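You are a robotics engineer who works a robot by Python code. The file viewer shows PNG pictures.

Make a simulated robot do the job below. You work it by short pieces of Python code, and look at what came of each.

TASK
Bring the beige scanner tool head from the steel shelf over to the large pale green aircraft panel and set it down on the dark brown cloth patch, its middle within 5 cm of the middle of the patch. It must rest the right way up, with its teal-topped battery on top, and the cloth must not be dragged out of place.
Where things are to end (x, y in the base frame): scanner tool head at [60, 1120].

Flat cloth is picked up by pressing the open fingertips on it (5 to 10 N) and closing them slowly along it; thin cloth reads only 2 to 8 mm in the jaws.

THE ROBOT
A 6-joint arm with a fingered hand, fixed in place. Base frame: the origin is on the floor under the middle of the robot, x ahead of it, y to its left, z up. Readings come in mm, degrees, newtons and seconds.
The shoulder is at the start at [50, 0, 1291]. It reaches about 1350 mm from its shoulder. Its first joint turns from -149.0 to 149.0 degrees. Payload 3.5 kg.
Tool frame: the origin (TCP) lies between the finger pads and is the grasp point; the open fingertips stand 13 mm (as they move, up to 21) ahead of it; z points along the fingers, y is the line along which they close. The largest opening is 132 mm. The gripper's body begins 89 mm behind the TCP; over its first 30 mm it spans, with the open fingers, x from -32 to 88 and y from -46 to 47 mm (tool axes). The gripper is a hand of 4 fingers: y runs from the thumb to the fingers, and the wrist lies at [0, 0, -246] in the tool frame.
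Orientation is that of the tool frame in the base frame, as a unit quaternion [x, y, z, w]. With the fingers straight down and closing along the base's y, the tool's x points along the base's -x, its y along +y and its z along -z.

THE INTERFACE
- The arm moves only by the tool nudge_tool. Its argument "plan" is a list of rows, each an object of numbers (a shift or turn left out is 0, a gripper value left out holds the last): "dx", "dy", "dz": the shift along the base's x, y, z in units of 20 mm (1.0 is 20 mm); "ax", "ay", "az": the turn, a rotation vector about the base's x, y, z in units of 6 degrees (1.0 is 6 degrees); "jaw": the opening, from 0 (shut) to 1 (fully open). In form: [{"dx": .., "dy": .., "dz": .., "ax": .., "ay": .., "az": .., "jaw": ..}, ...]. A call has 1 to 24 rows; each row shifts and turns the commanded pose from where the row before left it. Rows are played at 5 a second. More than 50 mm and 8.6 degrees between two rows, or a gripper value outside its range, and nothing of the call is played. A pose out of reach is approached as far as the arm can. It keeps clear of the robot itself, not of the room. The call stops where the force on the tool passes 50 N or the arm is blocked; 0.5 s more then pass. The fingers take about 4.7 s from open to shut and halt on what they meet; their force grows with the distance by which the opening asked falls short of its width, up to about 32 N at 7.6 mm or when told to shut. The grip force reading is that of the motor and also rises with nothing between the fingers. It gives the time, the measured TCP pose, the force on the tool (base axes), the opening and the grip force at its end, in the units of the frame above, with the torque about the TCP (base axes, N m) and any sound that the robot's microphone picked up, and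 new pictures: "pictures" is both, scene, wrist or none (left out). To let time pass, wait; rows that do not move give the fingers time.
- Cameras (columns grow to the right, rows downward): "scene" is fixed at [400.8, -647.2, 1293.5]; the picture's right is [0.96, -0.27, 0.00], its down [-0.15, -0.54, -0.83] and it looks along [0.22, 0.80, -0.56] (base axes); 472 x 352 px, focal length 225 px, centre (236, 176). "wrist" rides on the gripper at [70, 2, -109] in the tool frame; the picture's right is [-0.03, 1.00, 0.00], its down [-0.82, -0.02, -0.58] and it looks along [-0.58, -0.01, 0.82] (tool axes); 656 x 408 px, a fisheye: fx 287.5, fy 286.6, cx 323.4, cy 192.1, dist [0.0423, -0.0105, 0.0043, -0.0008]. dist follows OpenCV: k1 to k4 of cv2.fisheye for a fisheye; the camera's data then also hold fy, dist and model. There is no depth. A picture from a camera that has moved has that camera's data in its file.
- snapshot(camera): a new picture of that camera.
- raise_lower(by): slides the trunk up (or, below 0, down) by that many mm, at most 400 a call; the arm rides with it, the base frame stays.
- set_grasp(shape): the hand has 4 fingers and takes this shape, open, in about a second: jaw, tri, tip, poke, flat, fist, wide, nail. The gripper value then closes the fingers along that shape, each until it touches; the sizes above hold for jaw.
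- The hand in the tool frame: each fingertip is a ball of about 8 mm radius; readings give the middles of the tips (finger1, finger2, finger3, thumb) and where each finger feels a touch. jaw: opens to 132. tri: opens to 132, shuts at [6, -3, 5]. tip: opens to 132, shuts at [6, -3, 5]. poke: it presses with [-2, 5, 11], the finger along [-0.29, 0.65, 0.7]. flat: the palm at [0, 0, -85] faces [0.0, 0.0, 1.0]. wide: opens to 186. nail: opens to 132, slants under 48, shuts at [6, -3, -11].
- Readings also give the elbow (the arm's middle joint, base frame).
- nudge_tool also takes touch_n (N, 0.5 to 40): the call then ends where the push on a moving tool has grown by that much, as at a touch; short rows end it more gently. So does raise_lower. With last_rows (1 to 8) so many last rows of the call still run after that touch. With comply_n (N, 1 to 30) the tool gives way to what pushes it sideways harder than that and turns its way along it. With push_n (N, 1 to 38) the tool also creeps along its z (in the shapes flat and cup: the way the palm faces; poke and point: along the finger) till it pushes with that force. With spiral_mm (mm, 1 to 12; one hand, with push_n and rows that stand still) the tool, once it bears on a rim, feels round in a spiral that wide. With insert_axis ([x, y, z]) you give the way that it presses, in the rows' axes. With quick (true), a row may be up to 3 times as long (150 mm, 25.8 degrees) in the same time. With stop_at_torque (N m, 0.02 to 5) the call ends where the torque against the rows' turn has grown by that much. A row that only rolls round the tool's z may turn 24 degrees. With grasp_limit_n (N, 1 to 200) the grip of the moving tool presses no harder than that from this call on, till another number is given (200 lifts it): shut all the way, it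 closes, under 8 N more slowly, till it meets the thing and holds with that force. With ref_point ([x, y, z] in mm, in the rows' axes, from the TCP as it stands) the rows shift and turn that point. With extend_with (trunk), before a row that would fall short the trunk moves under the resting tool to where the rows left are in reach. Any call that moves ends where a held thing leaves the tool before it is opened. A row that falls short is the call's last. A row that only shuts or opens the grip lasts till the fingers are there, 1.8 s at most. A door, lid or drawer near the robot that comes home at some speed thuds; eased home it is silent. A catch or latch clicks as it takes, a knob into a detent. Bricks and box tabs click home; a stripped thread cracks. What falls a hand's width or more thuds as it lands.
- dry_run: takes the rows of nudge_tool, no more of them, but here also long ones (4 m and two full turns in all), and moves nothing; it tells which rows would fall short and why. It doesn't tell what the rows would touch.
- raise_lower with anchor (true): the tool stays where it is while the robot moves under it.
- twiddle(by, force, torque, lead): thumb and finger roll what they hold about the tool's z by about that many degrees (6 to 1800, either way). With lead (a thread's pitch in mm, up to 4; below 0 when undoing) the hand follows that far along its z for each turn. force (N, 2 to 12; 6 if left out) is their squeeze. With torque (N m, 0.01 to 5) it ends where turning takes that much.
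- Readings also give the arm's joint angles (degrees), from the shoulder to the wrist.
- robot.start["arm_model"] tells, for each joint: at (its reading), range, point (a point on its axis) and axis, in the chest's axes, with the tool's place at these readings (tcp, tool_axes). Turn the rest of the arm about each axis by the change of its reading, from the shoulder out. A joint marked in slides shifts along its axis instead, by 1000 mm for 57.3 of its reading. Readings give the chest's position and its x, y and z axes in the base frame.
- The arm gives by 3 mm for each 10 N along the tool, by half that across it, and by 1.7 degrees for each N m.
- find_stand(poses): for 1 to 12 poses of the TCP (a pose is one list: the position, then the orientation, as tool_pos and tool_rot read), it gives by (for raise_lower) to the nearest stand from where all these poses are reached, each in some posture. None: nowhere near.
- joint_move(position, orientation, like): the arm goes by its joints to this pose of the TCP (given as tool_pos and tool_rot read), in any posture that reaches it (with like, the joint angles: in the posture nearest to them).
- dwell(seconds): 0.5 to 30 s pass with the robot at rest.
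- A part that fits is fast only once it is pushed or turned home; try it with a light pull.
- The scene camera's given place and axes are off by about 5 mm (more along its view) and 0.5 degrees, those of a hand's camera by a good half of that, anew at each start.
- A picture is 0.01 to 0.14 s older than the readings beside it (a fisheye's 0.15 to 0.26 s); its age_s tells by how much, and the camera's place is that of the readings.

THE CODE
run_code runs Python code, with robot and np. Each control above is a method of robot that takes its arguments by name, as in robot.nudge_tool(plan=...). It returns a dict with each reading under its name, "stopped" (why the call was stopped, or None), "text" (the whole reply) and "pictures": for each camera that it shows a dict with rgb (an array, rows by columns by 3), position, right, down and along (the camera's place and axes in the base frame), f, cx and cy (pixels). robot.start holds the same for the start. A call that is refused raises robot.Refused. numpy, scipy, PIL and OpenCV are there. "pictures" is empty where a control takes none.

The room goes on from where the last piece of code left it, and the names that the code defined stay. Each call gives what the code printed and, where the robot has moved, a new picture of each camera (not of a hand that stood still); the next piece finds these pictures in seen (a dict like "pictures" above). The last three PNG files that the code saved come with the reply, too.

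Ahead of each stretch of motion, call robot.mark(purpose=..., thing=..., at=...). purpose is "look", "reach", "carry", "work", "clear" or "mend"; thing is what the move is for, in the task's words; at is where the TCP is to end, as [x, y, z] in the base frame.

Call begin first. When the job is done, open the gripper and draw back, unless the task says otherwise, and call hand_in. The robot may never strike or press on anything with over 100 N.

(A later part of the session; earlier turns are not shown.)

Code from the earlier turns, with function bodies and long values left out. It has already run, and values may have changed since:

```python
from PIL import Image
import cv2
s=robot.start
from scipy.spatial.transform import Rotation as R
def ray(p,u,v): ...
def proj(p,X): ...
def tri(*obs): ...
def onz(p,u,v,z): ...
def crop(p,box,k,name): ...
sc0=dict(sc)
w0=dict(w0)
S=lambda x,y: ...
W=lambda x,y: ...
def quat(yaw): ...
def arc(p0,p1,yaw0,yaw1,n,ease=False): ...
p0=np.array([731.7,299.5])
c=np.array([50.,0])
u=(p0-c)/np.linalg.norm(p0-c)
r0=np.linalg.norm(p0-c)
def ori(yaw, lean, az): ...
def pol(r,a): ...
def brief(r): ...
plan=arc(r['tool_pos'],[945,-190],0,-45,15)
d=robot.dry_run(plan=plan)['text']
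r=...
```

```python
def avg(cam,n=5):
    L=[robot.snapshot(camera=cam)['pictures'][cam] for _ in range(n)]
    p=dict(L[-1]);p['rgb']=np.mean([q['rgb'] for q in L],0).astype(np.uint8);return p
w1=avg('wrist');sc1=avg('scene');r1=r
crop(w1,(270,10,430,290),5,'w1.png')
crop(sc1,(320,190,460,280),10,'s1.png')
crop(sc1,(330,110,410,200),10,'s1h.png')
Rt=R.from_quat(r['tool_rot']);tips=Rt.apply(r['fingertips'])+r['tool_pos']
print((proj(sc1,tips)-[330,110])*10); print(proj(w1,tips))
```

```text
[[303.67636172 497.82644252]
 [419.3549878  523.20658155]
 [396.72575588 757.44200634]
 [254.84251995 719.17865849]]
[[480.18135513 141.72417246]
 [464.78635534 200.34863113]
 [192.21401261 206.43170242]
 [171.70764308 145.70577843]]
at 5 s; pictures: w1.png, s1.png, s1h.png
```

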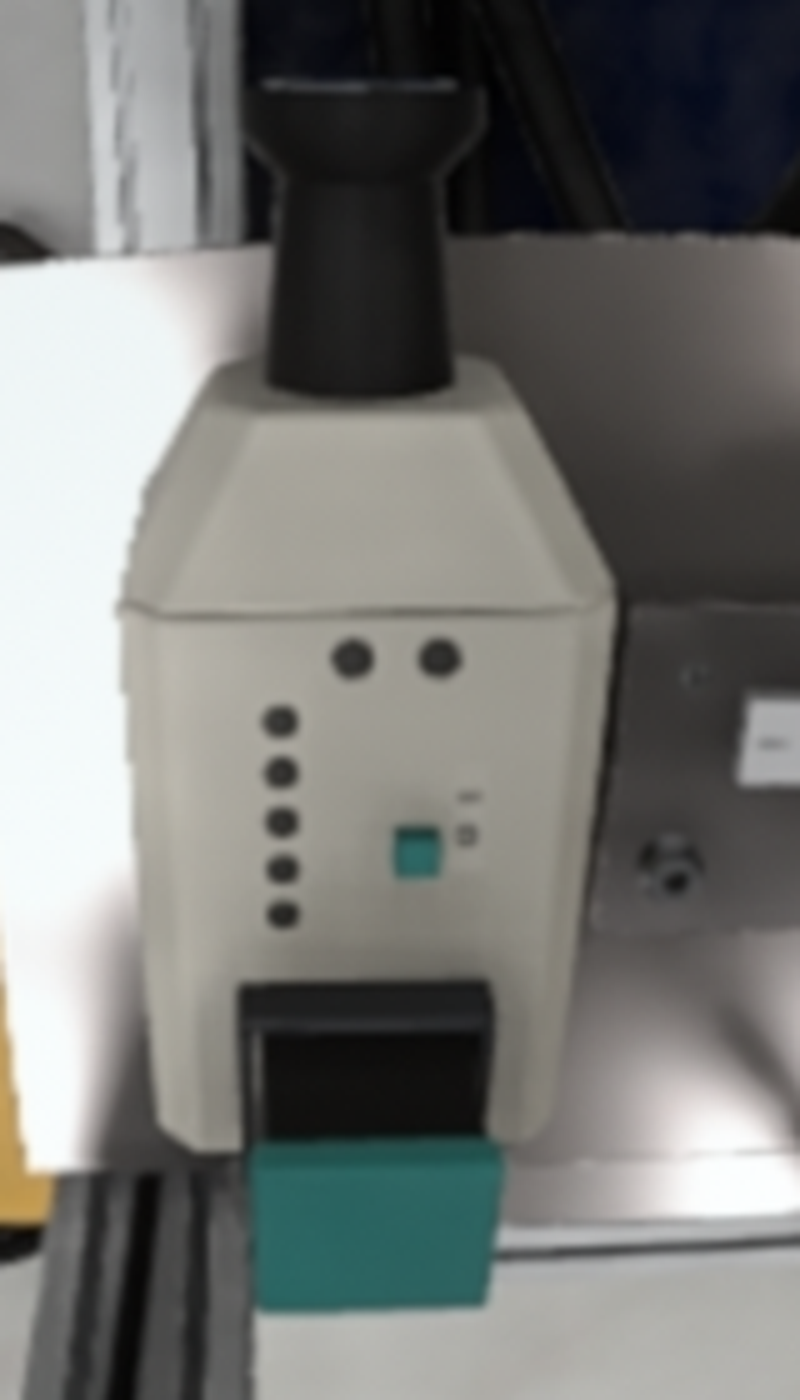

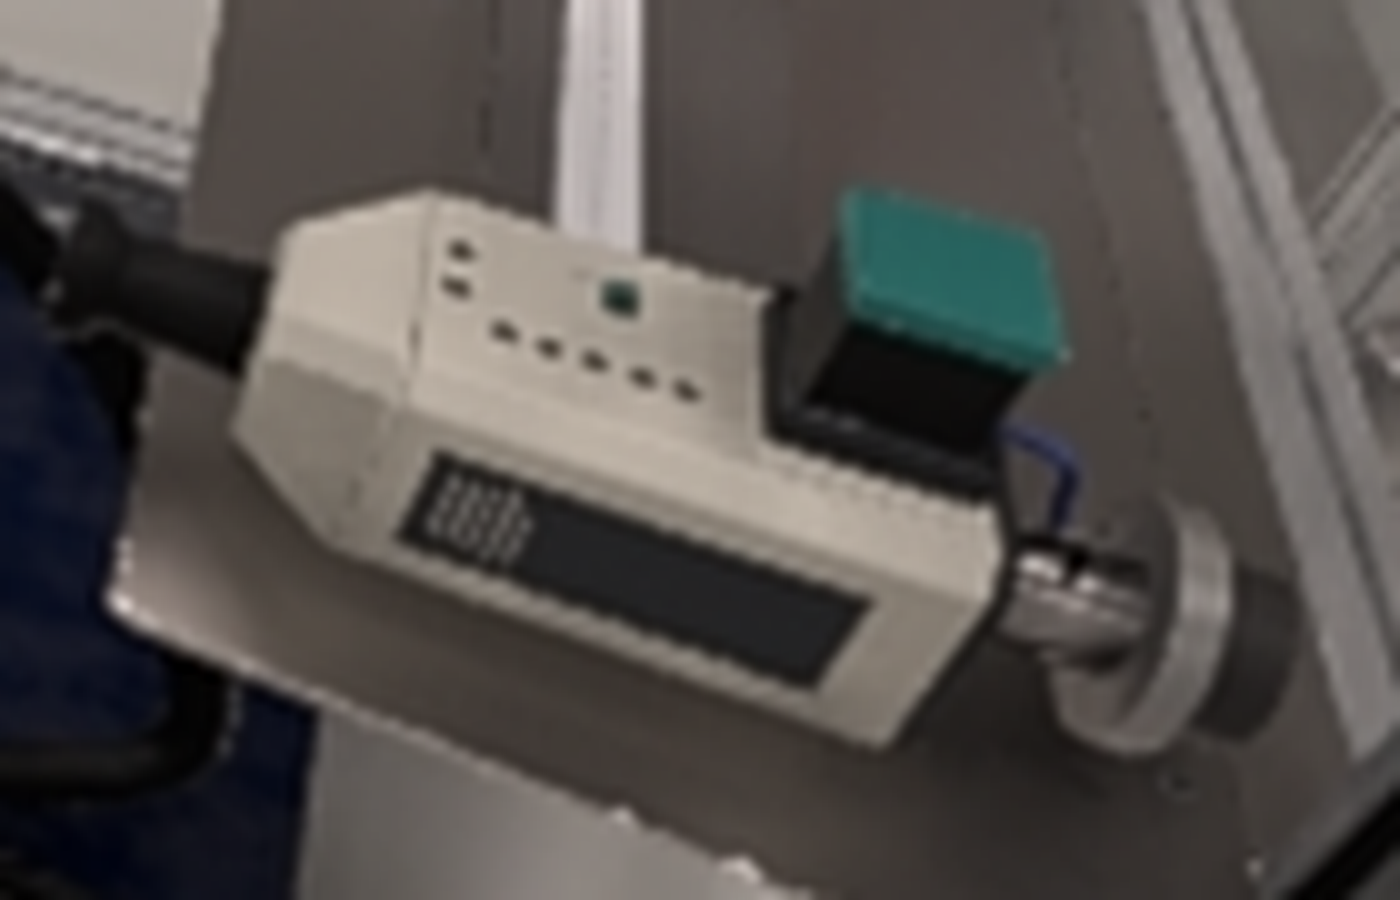

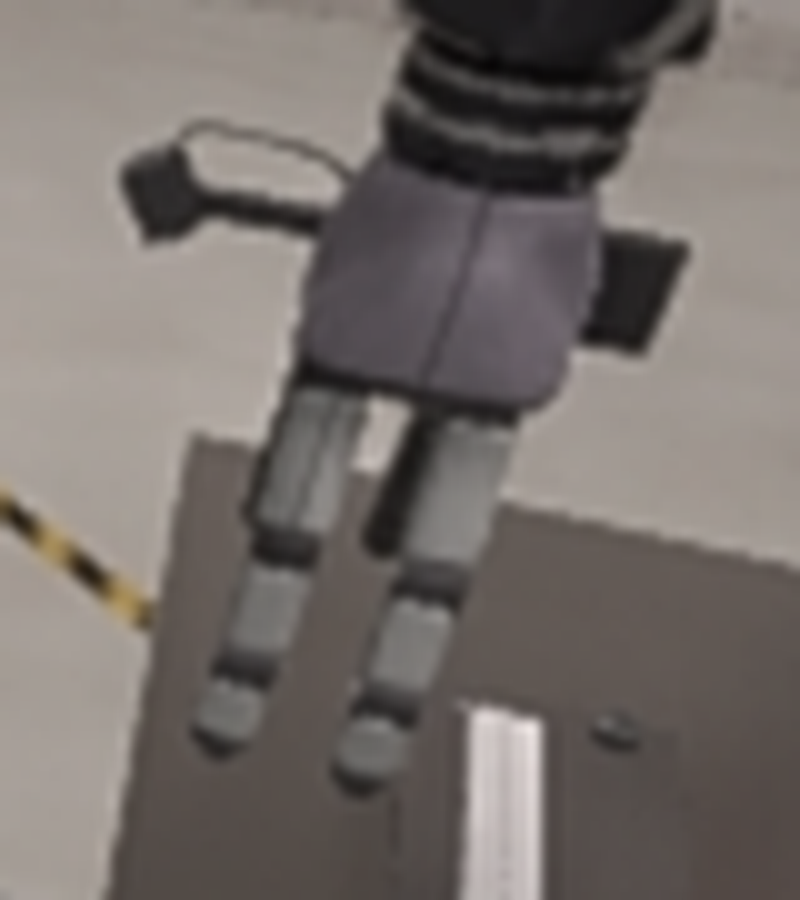

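```python
a=Image.fromarray(w1['rgb']).crop((120,110,220,240)).resize((700,910),Image.LANCZOS)
b=Image.fromarray(w0['rgb']).crop((430,100,530,230)).resize((700,910),Image.LANCZOS)
im=Image.new('RGB',(1400,910));im.paste(a,(0,0));im.paste(b,(700,0));im.point(lambda v:int(255*(v/255)**.6)).save('tips.png')
crop(sc0,(225,50,285,110),14,'s0h.png')
tips0=R.from_quat(s['tool_rot']).apply(s['fingertips'])+s['tool_pos']
print((proj(sc0,tips0)-[225,50])*14)
crop(w1,(240,40,656,300),3,'w1b.png')
```

```text
[[235.91263875 564.14742875]
 [337.67685209 556.82161773]
 [502.09596064 679.44006741]
 [380.95614611 687.89695949]]
at 5 s; pictures: tips.png, s0h.png, w1b.png
```

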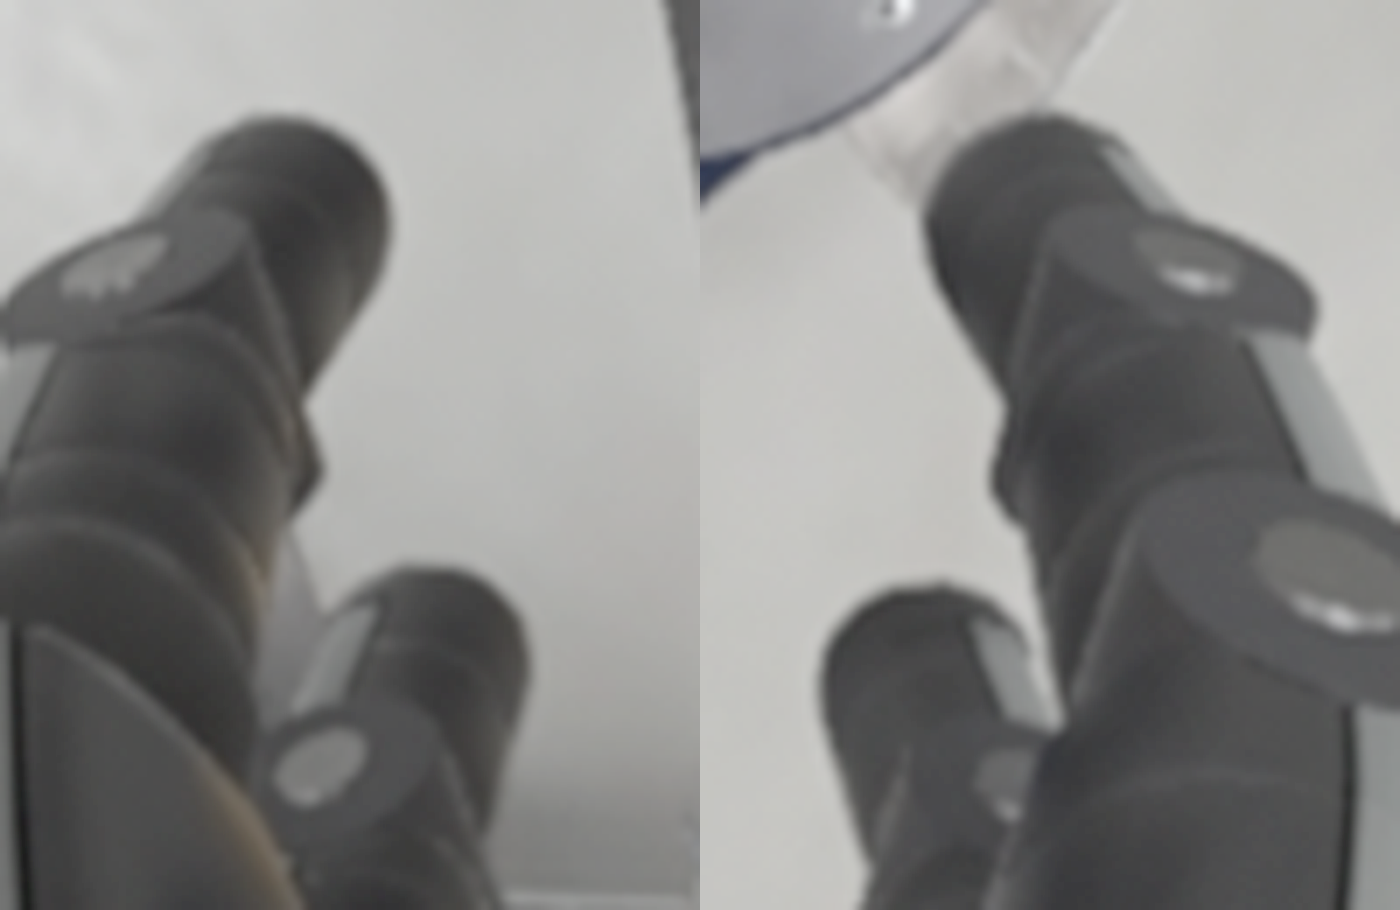

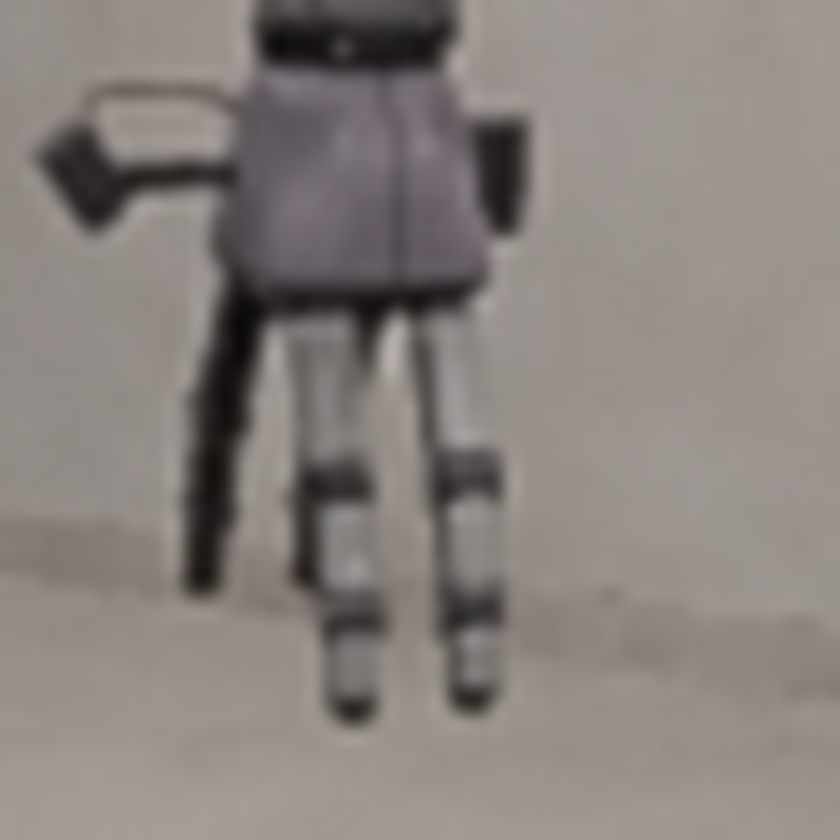

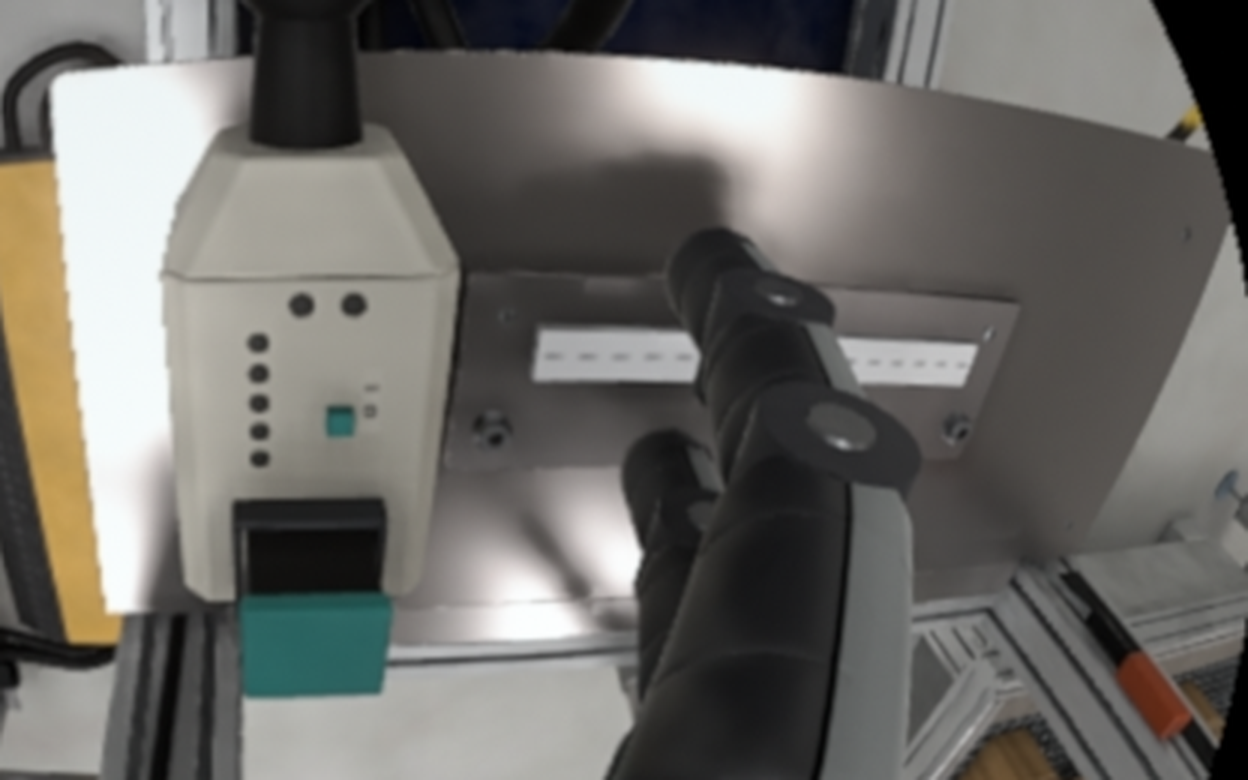

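```python
from scipy.optimize import least_squares
def corr(p,x):
    M=np.c_[p['right'],p['down'],p['along']]
    q=dict(p);q['position']=p['position']+M@x[:3]
    M2=M@R.from_rotvec(np.radians(x[3:6])).as_matrix()
    q['right'],q['down'],q['along']=M2.T;return q
W1=lambda x,y:(w1,270+x/5,10+y/5)
W1b=lambda x,y:(w1,240+x/3,40+y/3)
S1=lambda x,y:(sc1,320+x/10,190+y/10)
pts={
'far':[S(276,94),W(1396,774)],
'near':[S1(105,603),W(408,178),W1b(52,74)],
'bolt':[S(570,302),W(963,769),W1b(961,432)],
'hole':[S(345,133),W(1285,778),W1b(1188,234)],
'd1':[S1(460,249),W1(439,658)],'d2':[S1(456,287),W1(352,659)],
'l1':[S1(504,332),W1(280,721)],'l2':[S1(548,347),W1(281,773)],'l3':[S1(595,361),W1(282,823)],'l4':[S1(642,377),W1(283,869)],'l5':[S1(686,390),W1(283,914)],
'sw':[S1(622,292),W1(417,858)],
't1':[S1(850,188),W1(503,1160)],'t2':[S1(858,296),W1(254,1165)],'t3':[S1(1064,356),W1(257,1311),W(306,622)],'t4':[S1(1043,236),W1(487,1304)],
'tray':[(sc0,798/3,578/3),(w0,303/2,145/2)],
}
fixed=[(tips[3],sc1,330+22.4,110+72.4,.6),(tips[2],sc1,330+36.3,110+76.4,.6),(tips[1],sc1,330+38.8,110+53.3,.6),
(tips0[0],sc0,225+202/14,50+574/14,.6),(tips0[1],sc0,225+308/14,50+566/14,.6),(tips0[2],sc0,225+472/14,50+690/14,.6),(tips0[3],sc0,225+352/14,50+698/14,.6),
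(tips[0],w1,478.9,132.9,4),(tips[1],w1,461.7,197.7,4),(tips[2],w1,181.1,205.1,4),(tips[3],w1,159.3,143.1,4)]
def solve():
    names=list(pts)
    X0=np.concatenate([np.zeros(12)]+[tri(*pts[n])[0] for n in names])
    def cc(p,x): return corr(p,x[6:12] if p.get('model')=='fisheye' else x[:6])
    def f(x):
        e=list(x[:12]/np.array([5,5,8,.5,.5,.5,3,3,4,.3,.3,.3]))
        for i,n in enumerate(names):
            for p,u,v in pts[n]: e+=list((proj(cc(p,x),x[12+3*i:15+3*i])[0]-[u,v])/.6)
        for X,p,u,v,sg in fixed: e+=list((proj(cc(p,x),X)[0]-[u,v])/sg)
        return np.array(e)
    o=least_squares(f,X0,loss='soft_l1');return o,{n:o.x[12+3*i:15+3*i] for i,n in enumerate(names)}
o,P=solve();print(o.x[:12].round(2),o.cost)
C=lambda p:corr(p,o.x[6:12] if p.get('model')=='fisheye' else o.x[:6])
for n in P:print(n,P[n].round(1))
def oz(t,z): return onz(C(t[0]),t[1],t[2],z)
```

```text
[-6.48 -6.76 -6.5  -0.37  0.89  0.04  5.3  -0.11  0.03  0.08 -0.64  0.09] 19.157145438946575
far [1447.7  356.9  611.9]
near [ 875.3 -249.7  623.2]
bolt [1418.     9.   631.7]
hole [1448.3  267.1  614.9]
d1 [1021.2 -212.1  724.7]
d2 [1007.5 -226.6  723.5]
l1 [1006.5 -249.6  724.1]
l2 [1016.4 -259.7  724.1]
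l3 [1026.3 -269.7  724.4]
l4 [1036.2 -279.7  723.8]
l5 [1045.3 -289.2  724.8]
sw [1053.7 -250.7  731.9]
t1 [1100.4 -272.1  788.3]
t2 [1058.5 -312.5  789.2]
t3 [1095.6 -350.6  790.2]
t4 [1137.5 -309.1  789.3]
tray [720.3  16.3 716.9]
at 5 s; pictures: none, as the robot has not moved
```

```python
yaw=-45.5;ea=np.array([np.cos(np.radians(yaw)),np.sin(np.radians(yaw)),0]);eb=np.array([-ea[1],ea[0],0]);O=np.array([*r1['tool_pos'][:2],0])
loc=lambda X:np.array([(X-O)@ea,(X-O)@eb,X[2]]).round(1)
for n in P:print(n,loc(P[n]))
for n,q,z in [('seamL',(160,615),724),('seamR',(578,603),724),('seamLL',(118,605),713),('seamRR',(616,590),713),('rearL',(190,1152),724),('rearR',(528,1142),724),('rearLL',(158,1128),713),('rearRR',(553,1112),713),('baseL',(238,986),724),('baseR',(491,981),724),('noseL',(245,90),673),('noseR',(487,90),673),('frontL',(245,410),700),('frontR',(485,408),700)]:
    print(n,loc(oz(W1(*q),z)),loc(onz(*W1(*q),z)))
def onb(t,b):
    oo,d=ray(C(t[0]),t[1],t[2]);return loc(oo+d*(b-(oo-O)@eb)/(d@eb))
bc=22
for n,q,b in [('rear bot',(880,748),bc-48),('rear top',(988,595),bc-48),('seam bot',(335,545),bc-48),('seam top',(405,405),bc-48),('panel1',(437,453),bc-48),('panel2',(876,600),bc-48),('panel3',(815,688),bc-48),('panel4',(397,541),bc-48),('flange',(1140,630),bc),('end',(1255,660),bc),('nose',(70,265),bc),('shaft',(1070,610),bc)]:
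    print(n,onb(S1(*q),b))
```

```text
far [-37.2 741.2 611.9]
near [ -5.8 -92.3 623.2]
bolt [190.1 476.1 631.7]
hole [ 27.2 678.6 614.9]
d1 [ 69.7  38.1 724.7]
d2 [ 70.4  18.1 723.5]
l1 [ 86.2   1.3 724.1]
l2 [100.2   1.3 724.1]
l3 [114.3   1.4 724.4]
l4 [128.4   1.4 723.8]
l5 [141.5   1.2 724.8]
sw [120.   34.2 731.9]
t1 [168.   52.5 788.3]
t2 [167.4  -5.7 789.2]
t3 [220.6  -6.  790.2]
t4 [220.4  53.1 789.3]
tray [-304.1  -16.5  716.9]
seamL [ 58.5 -25.5 724. ] [ 59.2 -27.3 724. ]
seamR [ 56.   69.6 724. ] [ 56.3  68.  724. ]
seamLL [ 60.3 -36.4 713. ] [ 61.1 -38.1 713. ]
seamRR [ 57.1  81.  713. ] [ 57.4  79.4 713. ]
rearL [227.9 -27.2 724. ] [228.9 -27.8 724. ]
rearR [225.4  72.3 724. ] [226.4  72.1 724. ]
rearLL [228.5 -37.5 713. ] [229.5 -38.  713. ]
rearRR [223.8  81.2 713. ] [224.9  81.  713. ]
baseL [165.6 -11.1 724. ] [166.4 -12.1 724. ]
baseR [164.8  56.5 724. ] [165.5  55.8 724. ]
noseL [-54.4  -4.6 673. ] [-53.9  -6.9 673. ]
noseR [-54.6  51.3 673. ] [-54.5  49.  673. ]
frontL [ 17.3  -5.6 700. ] [ 17.9  -7.6 700. ]
frontR [ 16.9  49.4 700. ] [ 17.3  47.5 700. ]
rear bot [233.7 -26.  624.4]
rear top [232.6 -26.  705.3]
seam bot [ 62.1 -26.  624.4]
seam top [ 63.3 -26.  700.7]
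panel1 [ 78.5 -26.  684.3]
panel2 [208.9 -26.  687.4]
panel3 [208.9 -26.  640.3]
panel4 [ 79.4 -26.  637.3]
flange [292.6  22.  670.9]
end [321.8  22.  674.7]
nose [-52.5  22.  670.6]
shaft [274.   22.  669.2]
at 5 s; pictures: none, as the robot has not moved
```

```python
def toolpt(u,v,x):
    oo,d=ray(C(w1),u,v);oo=Rt.inv().apply(oo-np.array(r1['tool_pos']));d=Rt.inv().apply(d)
    return (oo+d*(x-oo[0])/d[0]).round(1)
for n,u,v,x in [('R dist',500,138,27),('R mid',520,182,29),('L dist',137,148,28),('R inner tip',462,132,18),('R inner knuckle',472,168,18),('R inner mid',481,202,18),('R inner prox',470,250,18),('R inner base',440,310,18),
 ('L inner tip',176,141,18),('L inner knuckle',166,177,18),('L inner mid',157,210,18),('L inner prox',168,260,18),('L inner base',188,320,18),('L2 dist',165.5,219.5,-9),('L2 tip',196,205,-18),('R2 tip',447.5,198,-18),('L2 kn',191,240,-18),('R2 kn',452,234,-18),('L2 m',190,275,-18),('R2 m',454,272,-18),('L2 p',215,335,-18),('R2 p',425,335,-18)]:
    print(n,toolpt(u,v,x))
```

```text
R dist [ 27.   76.4 -11.1]
R mid [ 29.   62.7 -47.2]
L dist [ 28.  -76.1 -13.6]
R inner tip [18.  71.3 14.6]
R inner knuckle [ 18.   60.6 -20.6]
R inner mid [ 18.   54.3 -42.2]
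R inner prox [ 18.   41.8 -62.5]
R inner base [ 18.   28.4 -79.4]
L inner tip [ 18.  -72.4  13. ]
L inner knuckle [ 18.  -59.8 -22.2]
L inner mid [ 18.  -52.7 -43.3]
L inner prox [ 18.  -38.1 -64.9]
L inner base [ 18.  -25.8 -82. ]
L2 dist [ -9.  -73.5 -16.7]
L2 tip [-18.  -68.5   6.3]
R2 tip [-18.   68.4   8.4]
L2 kn [-18.  -60.7 -20.9]
R2 kn [-18.   61.1 -19.5]
L2 m [-18.  -53.4 -41.8]
R2 m [-18.   54.7 -41.6]
L2 p [-18.  -34.9 -67.8]
R2 p [-18.   36.2 -67.8]
at 5 s; pictures: none, as the robot has not moved
```

```python
ctri=lambda *ob:tri(*[(C(p),u,v) for p,u,v in ob])
for n,a,b in [('side top',W1(118,605),S1(405,405)),('top edge',W1(160,615),S1(415,372)),('rear side top',W1(158,1128),S1(988,595)),('rear top',W1(190,1152),S1(1003,555))]:
    X,e=ctri(a,b);print(n,loc(X),e)
def path(r,p1,R1,n,m=3):
    p0=np.array(r['tool_pos']);R0=R.from_quat(r['tool_rot'])
    c=np.array([50.,0]);a=p0[:2]-c;b=np.array(p1[:2])-c
    w=np.ones(n)
    for i in range(min(m,n//2)): w[i]=w[-1-i]=(i+1)/(min(m,n//2)+1)
    t=np.r_[0,np.cumsum(w)]/w.sum()
    th=np.arctan2(a[1],a[0])*(1-t)+np.arctan2(b[1],b[0])*t
    rr=np.linalg.norm(a)*(1-t)+np.linalg.norm(b)*t
    rv=(R1*R0.inv()).as_rotvec()
    z=[246.3*(R.from_rotvec(rv*x)*R0).apply([0,0,1])[2] for x in t]
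    Pp=np.c_[c[0]+rr*np.cos(th),rr*np.sin(th),z]
    return [dict(zip(('dx','dy','dz','ax','ay','az'),map(float,np.r_[d/20,np.degrees(rv)*dt/6]))) for d,dt in zip(np.diff(Pp,axis=0),np.diff(t))]
G=O+139*ea+21.8*eb
Rg=R.from_rotvec(eb*np.radians(-7))*R.from_quat(quat(yaw))
print(G,Rg.apply([0,0,1]))
plan=path(r,G,Rg,7,2)
d=robot.dry_run(plan=plan)['text'];print(d)
if d.startswith('every'):
    robot.mark(purpose='reach',thing='scanner tool head',at=[float(G[0]),float(G[1]),703])
    r=robot.nudge_tool(plan=plan,pictures='wrist');brief(r);r2=r;w2=avg('wrist')
    if not r['stopped']:
        r=robot.raise_lower(by=815-r['tool_pos'][2]);brief(r)
    crop(w2,(230,0,420,220),5,'w2.png')
```

```text
side top [ 61.5 -36.7 710.1] [0.1, 0.1]
top edge [ 61.7 -26.3 716.7] [0.1, 0.1]
rear side top [227.6 -37.2 714.7] [0.5, 0.5]
rear top [228.8 -27.1 723.7] [0.5, 0.5]
[1058.17524753 -272.96199047    0.        ] [ 0.08541935 -0.08692336 -0.99254615]
every row is in reach
fingertips at the last pose, as now bent (base frame): [[1099.0, -209.0, 909.0], [1124.0, -234.0, 914.0], [1018.0, -338.0, 914.0], [993.0, -312.0, 909.0]]
stopped None
t 7.2
tool_pos [1059.2, -272.6, 916.0]
tool_rot [0.387, 0.92, -0.022, 0.056]
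contact_force [0.3, -0.4, 0.5]
wrist_torque [-0.03, 0.0, -0.01]
grip_width 131.8
gripper_force 0.1
joint angles [14.3, 0.0, 15.3, 15.5, -3.5, -84.1, -58.6]
trunk travel left (down, up) [-826.0, 144.0]
stopped None
t 8.9
tool_pos [1057.3, -274.4, 815.5]
tool_rot [0.387, 0.92, -0.022, 0.056]
contact_force [-0.6, -0.4, -0.7]
wrist_torque [0.02, 0.0, 0.0]
grip_width 131.8
gripper_force 0.0
joint angles [14.3, 0.0, 15.3, 15.5, -3.6, -84.0, -58.6]
trunk travel left (down, up) [-725.0, 245.0]
at 9 s; pictures: scene, wrist, w2.png
```

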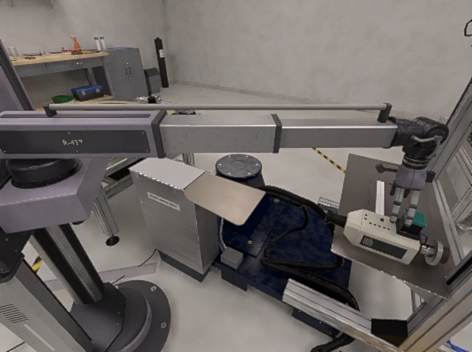

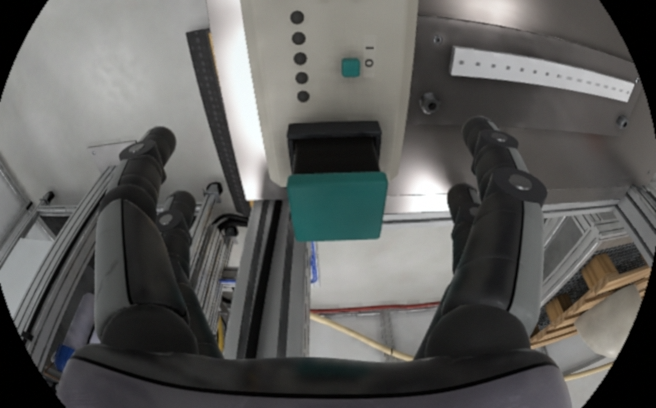

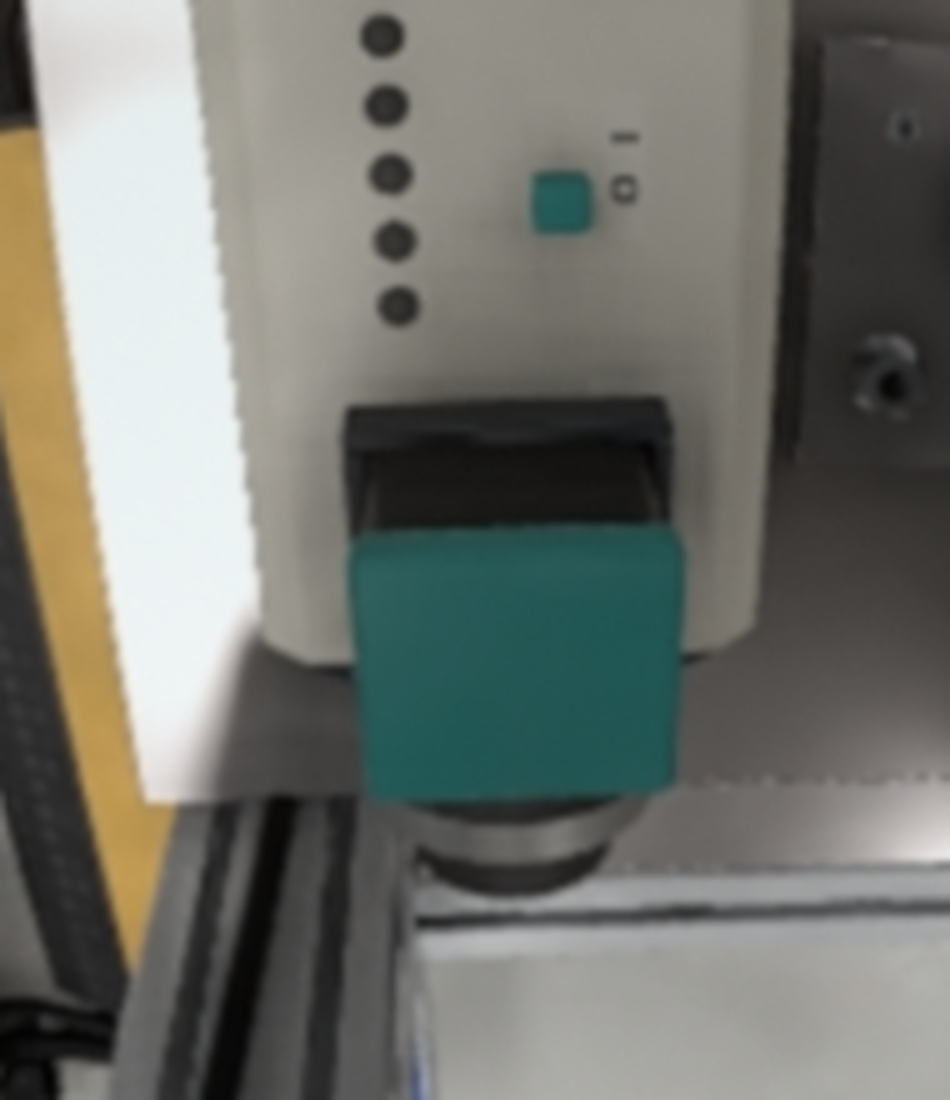

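```python
w3=avg('wrist');sc3=avg('scene');r3=r
crop(w3,(220,0,450,260),5,'w3.png')
crop(sc3,(340,140,460,280),9,'s3.png')
Rt3=R.from_quat(r['tool_rot']);tips3=Rt3.apply(r['fingertips'])+r['tool_pos']
print([loc(t) for t in tips3]);print((proj(C(sc3),tips3)-[340,140])*9)
for n in ('l1','l2','l3','l4','l5','sw','t1','t2','t3','t4'):
    print(n,((proj(C(w3),P[n])-[220,0])*5).round(),((proj(C(w2),P[n])-[230,0])*5).round())
for w,rr in ((w0,s),(w1,r1),(w2,r2),(w3,r3)):
    Q=R.from_quat(rr['tool_rot']).inv();print(Q.apply(w['position']-rr['tool_pos']).round(1),Q.apply(w['right']).round(3),Q.apply(w['along']).round(3))
```

```text
[array([122.7,  93.7, 808.8]), array([157.5,  94.3, 812.9]), array([158.4, -53.8, 812.3]), array([121.3, -53.9, 808.2])]
[[466.4450323  477.64475749]
 [575.25359583 496.78712106]
 [600.8272426  747.79701114]
 [466.92614411 716.52890836]]
l1 [[312. 136.]] [[331.  45.]]
l2 [[322. 239.]] [[336. 115.]]
l3 [[332. 339.]] [[341. 185.]]
l4 [[342. 433.]] [[347. 252.]]
l5 [[349. 520.]] [[350. 314.]]
sw [[578. 386.]] [[511. 214.]]
t1 [[752. 938.]] [[629. 555.]]
t2 [[263. 952.]] [[294. 565.]]
t3 [[ 318. 1230.]] [[321. 813.]]
t4 [[ 727. 1216.]] [[624. 802.]]
[  69.     0.8 -108.9] [-0.026  1.     0.002] [-0.576 -0.017  0.817]
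[  71.2    0.3 -110.3] [-0.024  1.     0.002] [-0.578 -0.016  0.816]
[  69.9    1.1 -109.2] [-0.023  1.     0.003] [-0.576 -0.016  0.817]
[  71.5    3.4 -109.7] [-0.024  1.     0.001] [-0.578 -0.014  0.816]
at 9 s; pictures: w3.png, s3.png
```

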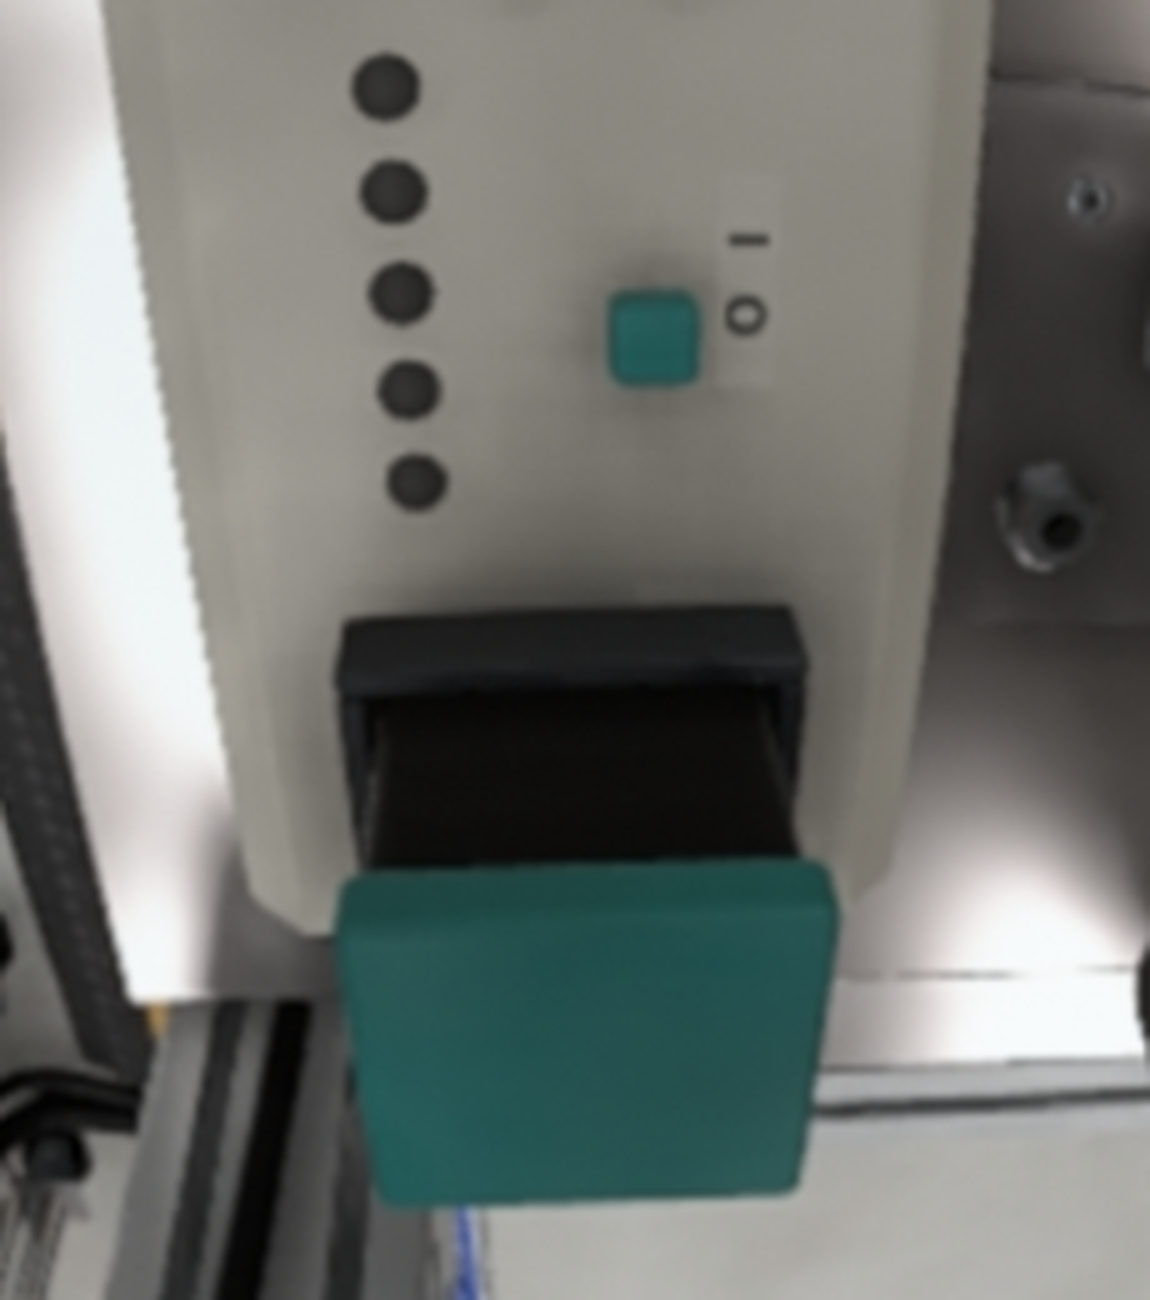

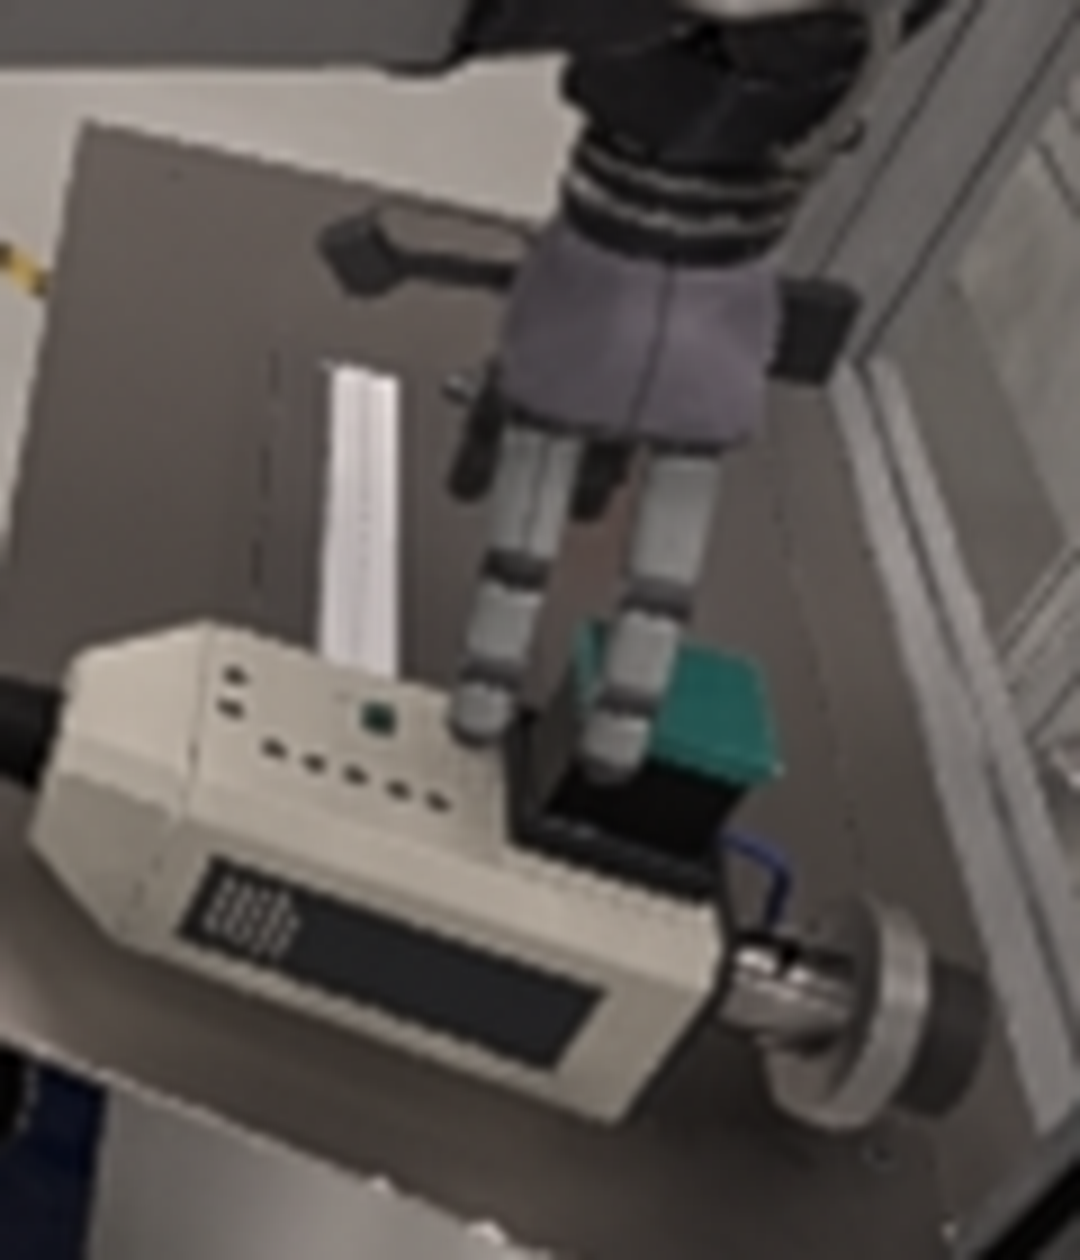

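```python
r=robot.dwell(seconds=0.5);brief(r)
w4=avg('wrist');sc4=avg('scene');r4=r
g=lambda p:cv2.cvtColor(p['rgb'],cv2.COLOR_RGB2GRAY).astype(np.float32)
print(cv2.phaseCorrelate(g(w3)[0:130,240:420],g(w4)[0:130,240:420]),cv2.phaseCorrelate(g(w3)[150:260,270:400],g(w4)[150:260,270:400]),np.abs(g(w3)-g(w4)).mean())
print(w3['position'],w4['position'],w3['age_s'],w4['age_s'])
for rr in (s,r1,r2,r3,r4): print(rr['tool_pos'],rr['joint angles'],rr['elbow'],rr['chest position'])
```

```text
stopped None
t 9.4
tool_pos [1057.3, -274.4, 815.4]
tool_rot [0.387, 0.92, -0.022, 0.056]
contact_force [-0.3, -0.3, 0.6]
wrist_torque [0.0, 0.06, 0.0]
grip_width 131.8
gripper_force 0.1
joint angles [14.3, 0.0, 15.3, 15.5, -3.5, -84.1, -58.6]
trunk travel left (down, up) [-725.0, 245.0]
((0.1511667367688574, 0.16953625764550395), 1.0288012174127523) ((0.5213966676521409, -0.44804556442045396), 0.897540428020336) 1.434242
[1000.7 -212.1  915.8] [1000.7 -212.2  915.7] 0.226 0.238
[731.7, 299.5, 1044.6] [-23.6, 0.0, 7.5, 7.7, 0.0, -90.0, -66.4] [643.3, 257.2, 1291.8] [-0.3, 1.1, 1290.4]
[945.2, -189.1, 915.3] [11.9, 0.0, 12.4, 12.6, -0.1, -90.1, -57.1] [847.0, -164.4, 1158.3] [0.2, 0.2, 1161.2]
[1059.2, -272.6, 916.0] [14.3, 0.0, 15.3, 15.5, -3.5, -84.1, -58.6] [940.3, -227.5, 1161.7] [0.9, 0.1, 1161.1]
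[1057.3, -274.4, 815.5] [14.3, 0.0, 15.3, 15.5, -3.6, -84.0, -58.6] [944.7, -227.2, 1058.1] [0.2, -0.7, 1060.1]
[1057.3, -274.4, 815.4] [14.3, 0.0, 15.3, 15.5, -3.5, -84.1, -58.6] [944.7, -227.2, 1058.1] [0.3, -0.7, 1060.1]
at 9 s; pictures: scene, wrist
```

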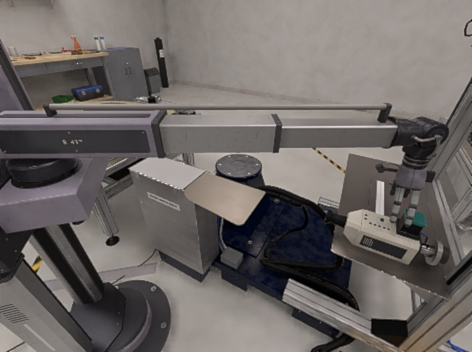

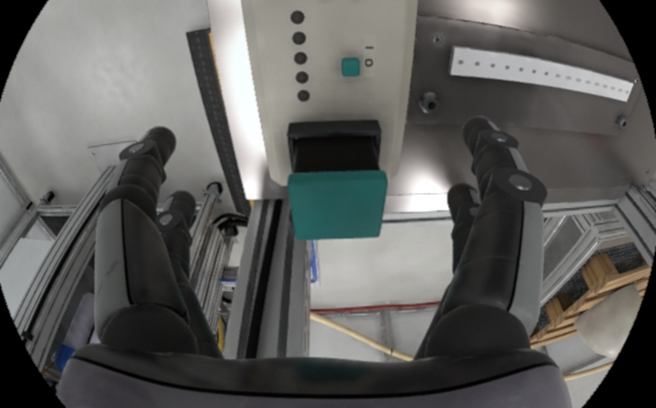

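```python
W2=lambda x,y:(w2,230+x/5,y/5)
W3=lambda x,y:(w3,220+x/5,y/5)
for n,a,b in [('l1',(382,36),(386,87)),('l2',(386,105),(394,191)),('l3',(390,174),(402,293)),('l4',(395,241),(409,390)),('l5',(398,305),(416,482)),('sw',(561,204),(654,343))]:
    pts[n]=pts[n][:2]+[W2(*a),W3(*b)]
pts['t3']=pts['t3'][:3]+[W2(368,802),W3(382,1207)]
pts['t4']=pts['t4'][:2]+[W2(674,792),W3(800,1192)]
pts['t1']=pts['t1'][:2]+[W2(684,552),W3(838,905)]
pts['t2']=pts['t2'][:2]+[W2(353,564),W3(337,922)]
pts['scr']=[W1(695,676),W2(905,126),W3(1090,200)]
pts['b2']=[W1(675,880),W2(890,385),W3(1061,528)]
pts['rc']=[W1(28,1171),W2(146,802),W3(131,1004)]
pts['baseL']=[W1(238,986),W2(345,408),W3(345,622)]
pts['baseR']=[W1(491,981),W2(667,396),W3(792,604)]
pts['rL']=[W1(158,1128),W2(262,640),W3(252,892),S1(988,595)]
pts['rR']=[W1(553,1112),W2(753,626),W3(888,876)]
fixed=fixed[:11]+[(tips3[i],sc3,340+u/9,140+v/9,.7) for i,(u,v) in enumerate([(470,478),(588,498),(612,752),(480,716)])]
def solve2():
    names=list(pts);Ws=[w0,w1,w2,w3];sg=np.array([[1.2]*3+[.1]*3,[8,8,3,.5,.5,.7],[2.5]*3+[.2]*3,[1.5]*3+[.1]*3])
    X0=np.concatenate([np.zeros(36)]+[tri(*pts[n])[0] for n in names])
    def cams(x):
        D={id(p):corr(p,x[:6]) for p in (sc0,sc1,sc3)}
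        for i,w in enumerate(Ws): D[id(w)]=corr(w,x[6:12]+x[12+6*i:18+6*i])
        return D
    def f(x):
        D=cams(x)
        e=list(x[:12]/np.array([5,5,8,.5,.5,.5,3,3,4,.3,.3,.3]))+list(x[12:36]/sg.ravel())
        for i,n in enumerate(names):
            for p,u,v in pts[n]: e+=list((proj(D[id(p)],x[36+3*i:39+3*i])[0]-[u,v])/.6)
        for X,p,u,v,sgg in fixed: e+=list((proj(corr(p,x[6:12]) if p is w1 else D[id(p)],X)[0]-[u,v])/sgg)
        return np.array(e)
    o=least_squares(f,X0,loss='soft_l1');return o,{n:o.x[36+3*i:39+3*i] for i,n in enumerate(names)},cams(o.x)
o,P,D=solve2();print(o.x[:36].reshape(6,6).round(2),o.cost)
for n in P:print(n,loc(P[n]))
print('tcp',loc(np.array(r['tool_pos'])))
zz=(P['rL'][2]+P['rR'][2])/2
for q in [(103,10),(150,320),(195,600),(252,892),(993,10),(962,320),(932,600),(888,876)]:
    print(q,loc(onz(D[id(w3)],*W3(*q)[1:],zz)),loc(onz(C(w3),*W3(*q)[1:],zz)))
print(proj(C(w1),tips))
```

```text
[[-0.11 -0.61 -2.18  0.06  0.58 -0.09]
 [ 3.64  0.07  4.4  -0.15 -0.07  0.15]
 [-0.04 -0.18 -0.19 -0.02  0.01  0.08]
 [ 6.69 -4.78 -1.59  0.16  0.17 -0.24]
 [-1.04 -3.6  -3.02 -0.03  0.01 -0.01]
 [-0.2  -1.01  2.04  0.02 -0.04 -0.05]] 21.575722833464994
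far [-43.1 743.5 616.9]
near [ -6.4 -83.1 617.9]
bolt [181.9 481.6 634.9]
hole [ 18.1 679.  621.6]
d1 [ 68.1  47.3 719.4]
d2 [ 69.   27.3 718.1]
l1 [ 85.   10.6 718.4]
l2 [ 98.9  10.8 718.7]
l3 [112.9  10.9 719. ]
l4 [127.1  11.1 718.3]
l5 [140.8  11.1 719. ]
sw [118.4  43.8 726.7]
t1 [168.2  62.5 782.1]
t2 [168.3   3.6 783. ]
t3 [219.7   3.7 785.2]
t4 [219.5  63.2 784.5]
tray [-304.    -9.6  714.2]
scr [116.6 139.8 627.2]
b2 [186.9 140.9 636.2]
rc [334.2 -89.3 622.4]
baseL [162.1  -0.9 721.4]
baseR [161.   66.1 721.2]
rL [226.5 -26.5 706.7]
rR [227.3  93.  704. ]
tcp [139.4  20.2 815.4]
(103, 10) [ 72.3 -27.7 705.3] [ 71.9 -27.9 705.3]
(150, 320) [118.  -27.1 705.3] [118.2 -27.3 705.3]
(195, 600) [165.4 -27.1 705.3] [166.  -27.3 705.3]
(252, 892) [226.9 -26.4 705.3] [228.2 -26.6 705.3]
(993, 10) [ 74.7  91.4 705.3] [ 74.3  92.6 705.3]
(962, 320) [120.7  91.3 705.3] [120.9  92.5 705.3]
(932, 600) [168.3  92.4 705.3] [169.1  93.6 705.3]
(888, 876) [226.7  92.6 705.3] [228.1  93.7 705.3]
[[478.53862294 138.52400309]
 [462.99024992 199.43105742]
 [183.12972069 206.2446929 ]
 [160.91677483 144.30469614]]
at 9 s; pictures: none, as the robot has not moved
```

```python
G=O+139*ea+32.8*eb
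robot.mark(purpose='reach',thing='scanner tool head',at=[float(G[0]),float(G[1]),696])
d=eb*11.3/20/2
r=robot.nudge_tool(plan=[dict(dx=float(d[0]),dy=float(d[1]),az=0.25/6)]*2)
r=robot.raise_lower(by=730-r['tool_pos'][2]);brief(r)
w5=avg('wrist');r5=r
crop(w5,(100,0,560,340),3,'w5.png')
print(loc(np.array(r['tool_pos'])))
for a in (100,121,157,200):
  print(a,((proj(C(w5),[O+a*ea+b*eb+[0,0,706] for b in (-27,92.3)])-[100,0])*3).round())
```

```text
stopped None
t 11.7
tool_pos [1065.7, -265.0, 729.0]
tool_rot [0.383, 0.922, -0.022, 0.055]
contact_force [0.1, 0.1, -0.4]
wrist_torque [0.02, 0.01, 0.0]
grip_width 131.8
gripper_force 0.1
joint angles [13.8, 0.0, 15.5, 15.7, -3.6, -84.0, -58.5]
trunk travel left (down, up) [-639.0, 331.0]
[138.6  32.7 729. ]
100 [[ 242.  252.]
 [1034.  230.]]
121 [[ 275.  369.]
 [1010.  352.]]
157 [[329. 536.]
 [969. 525.]]
200 [[384. 685.]
 [927. 678.]]
at 12 s; pictures: scene, wrist, w5.png
```

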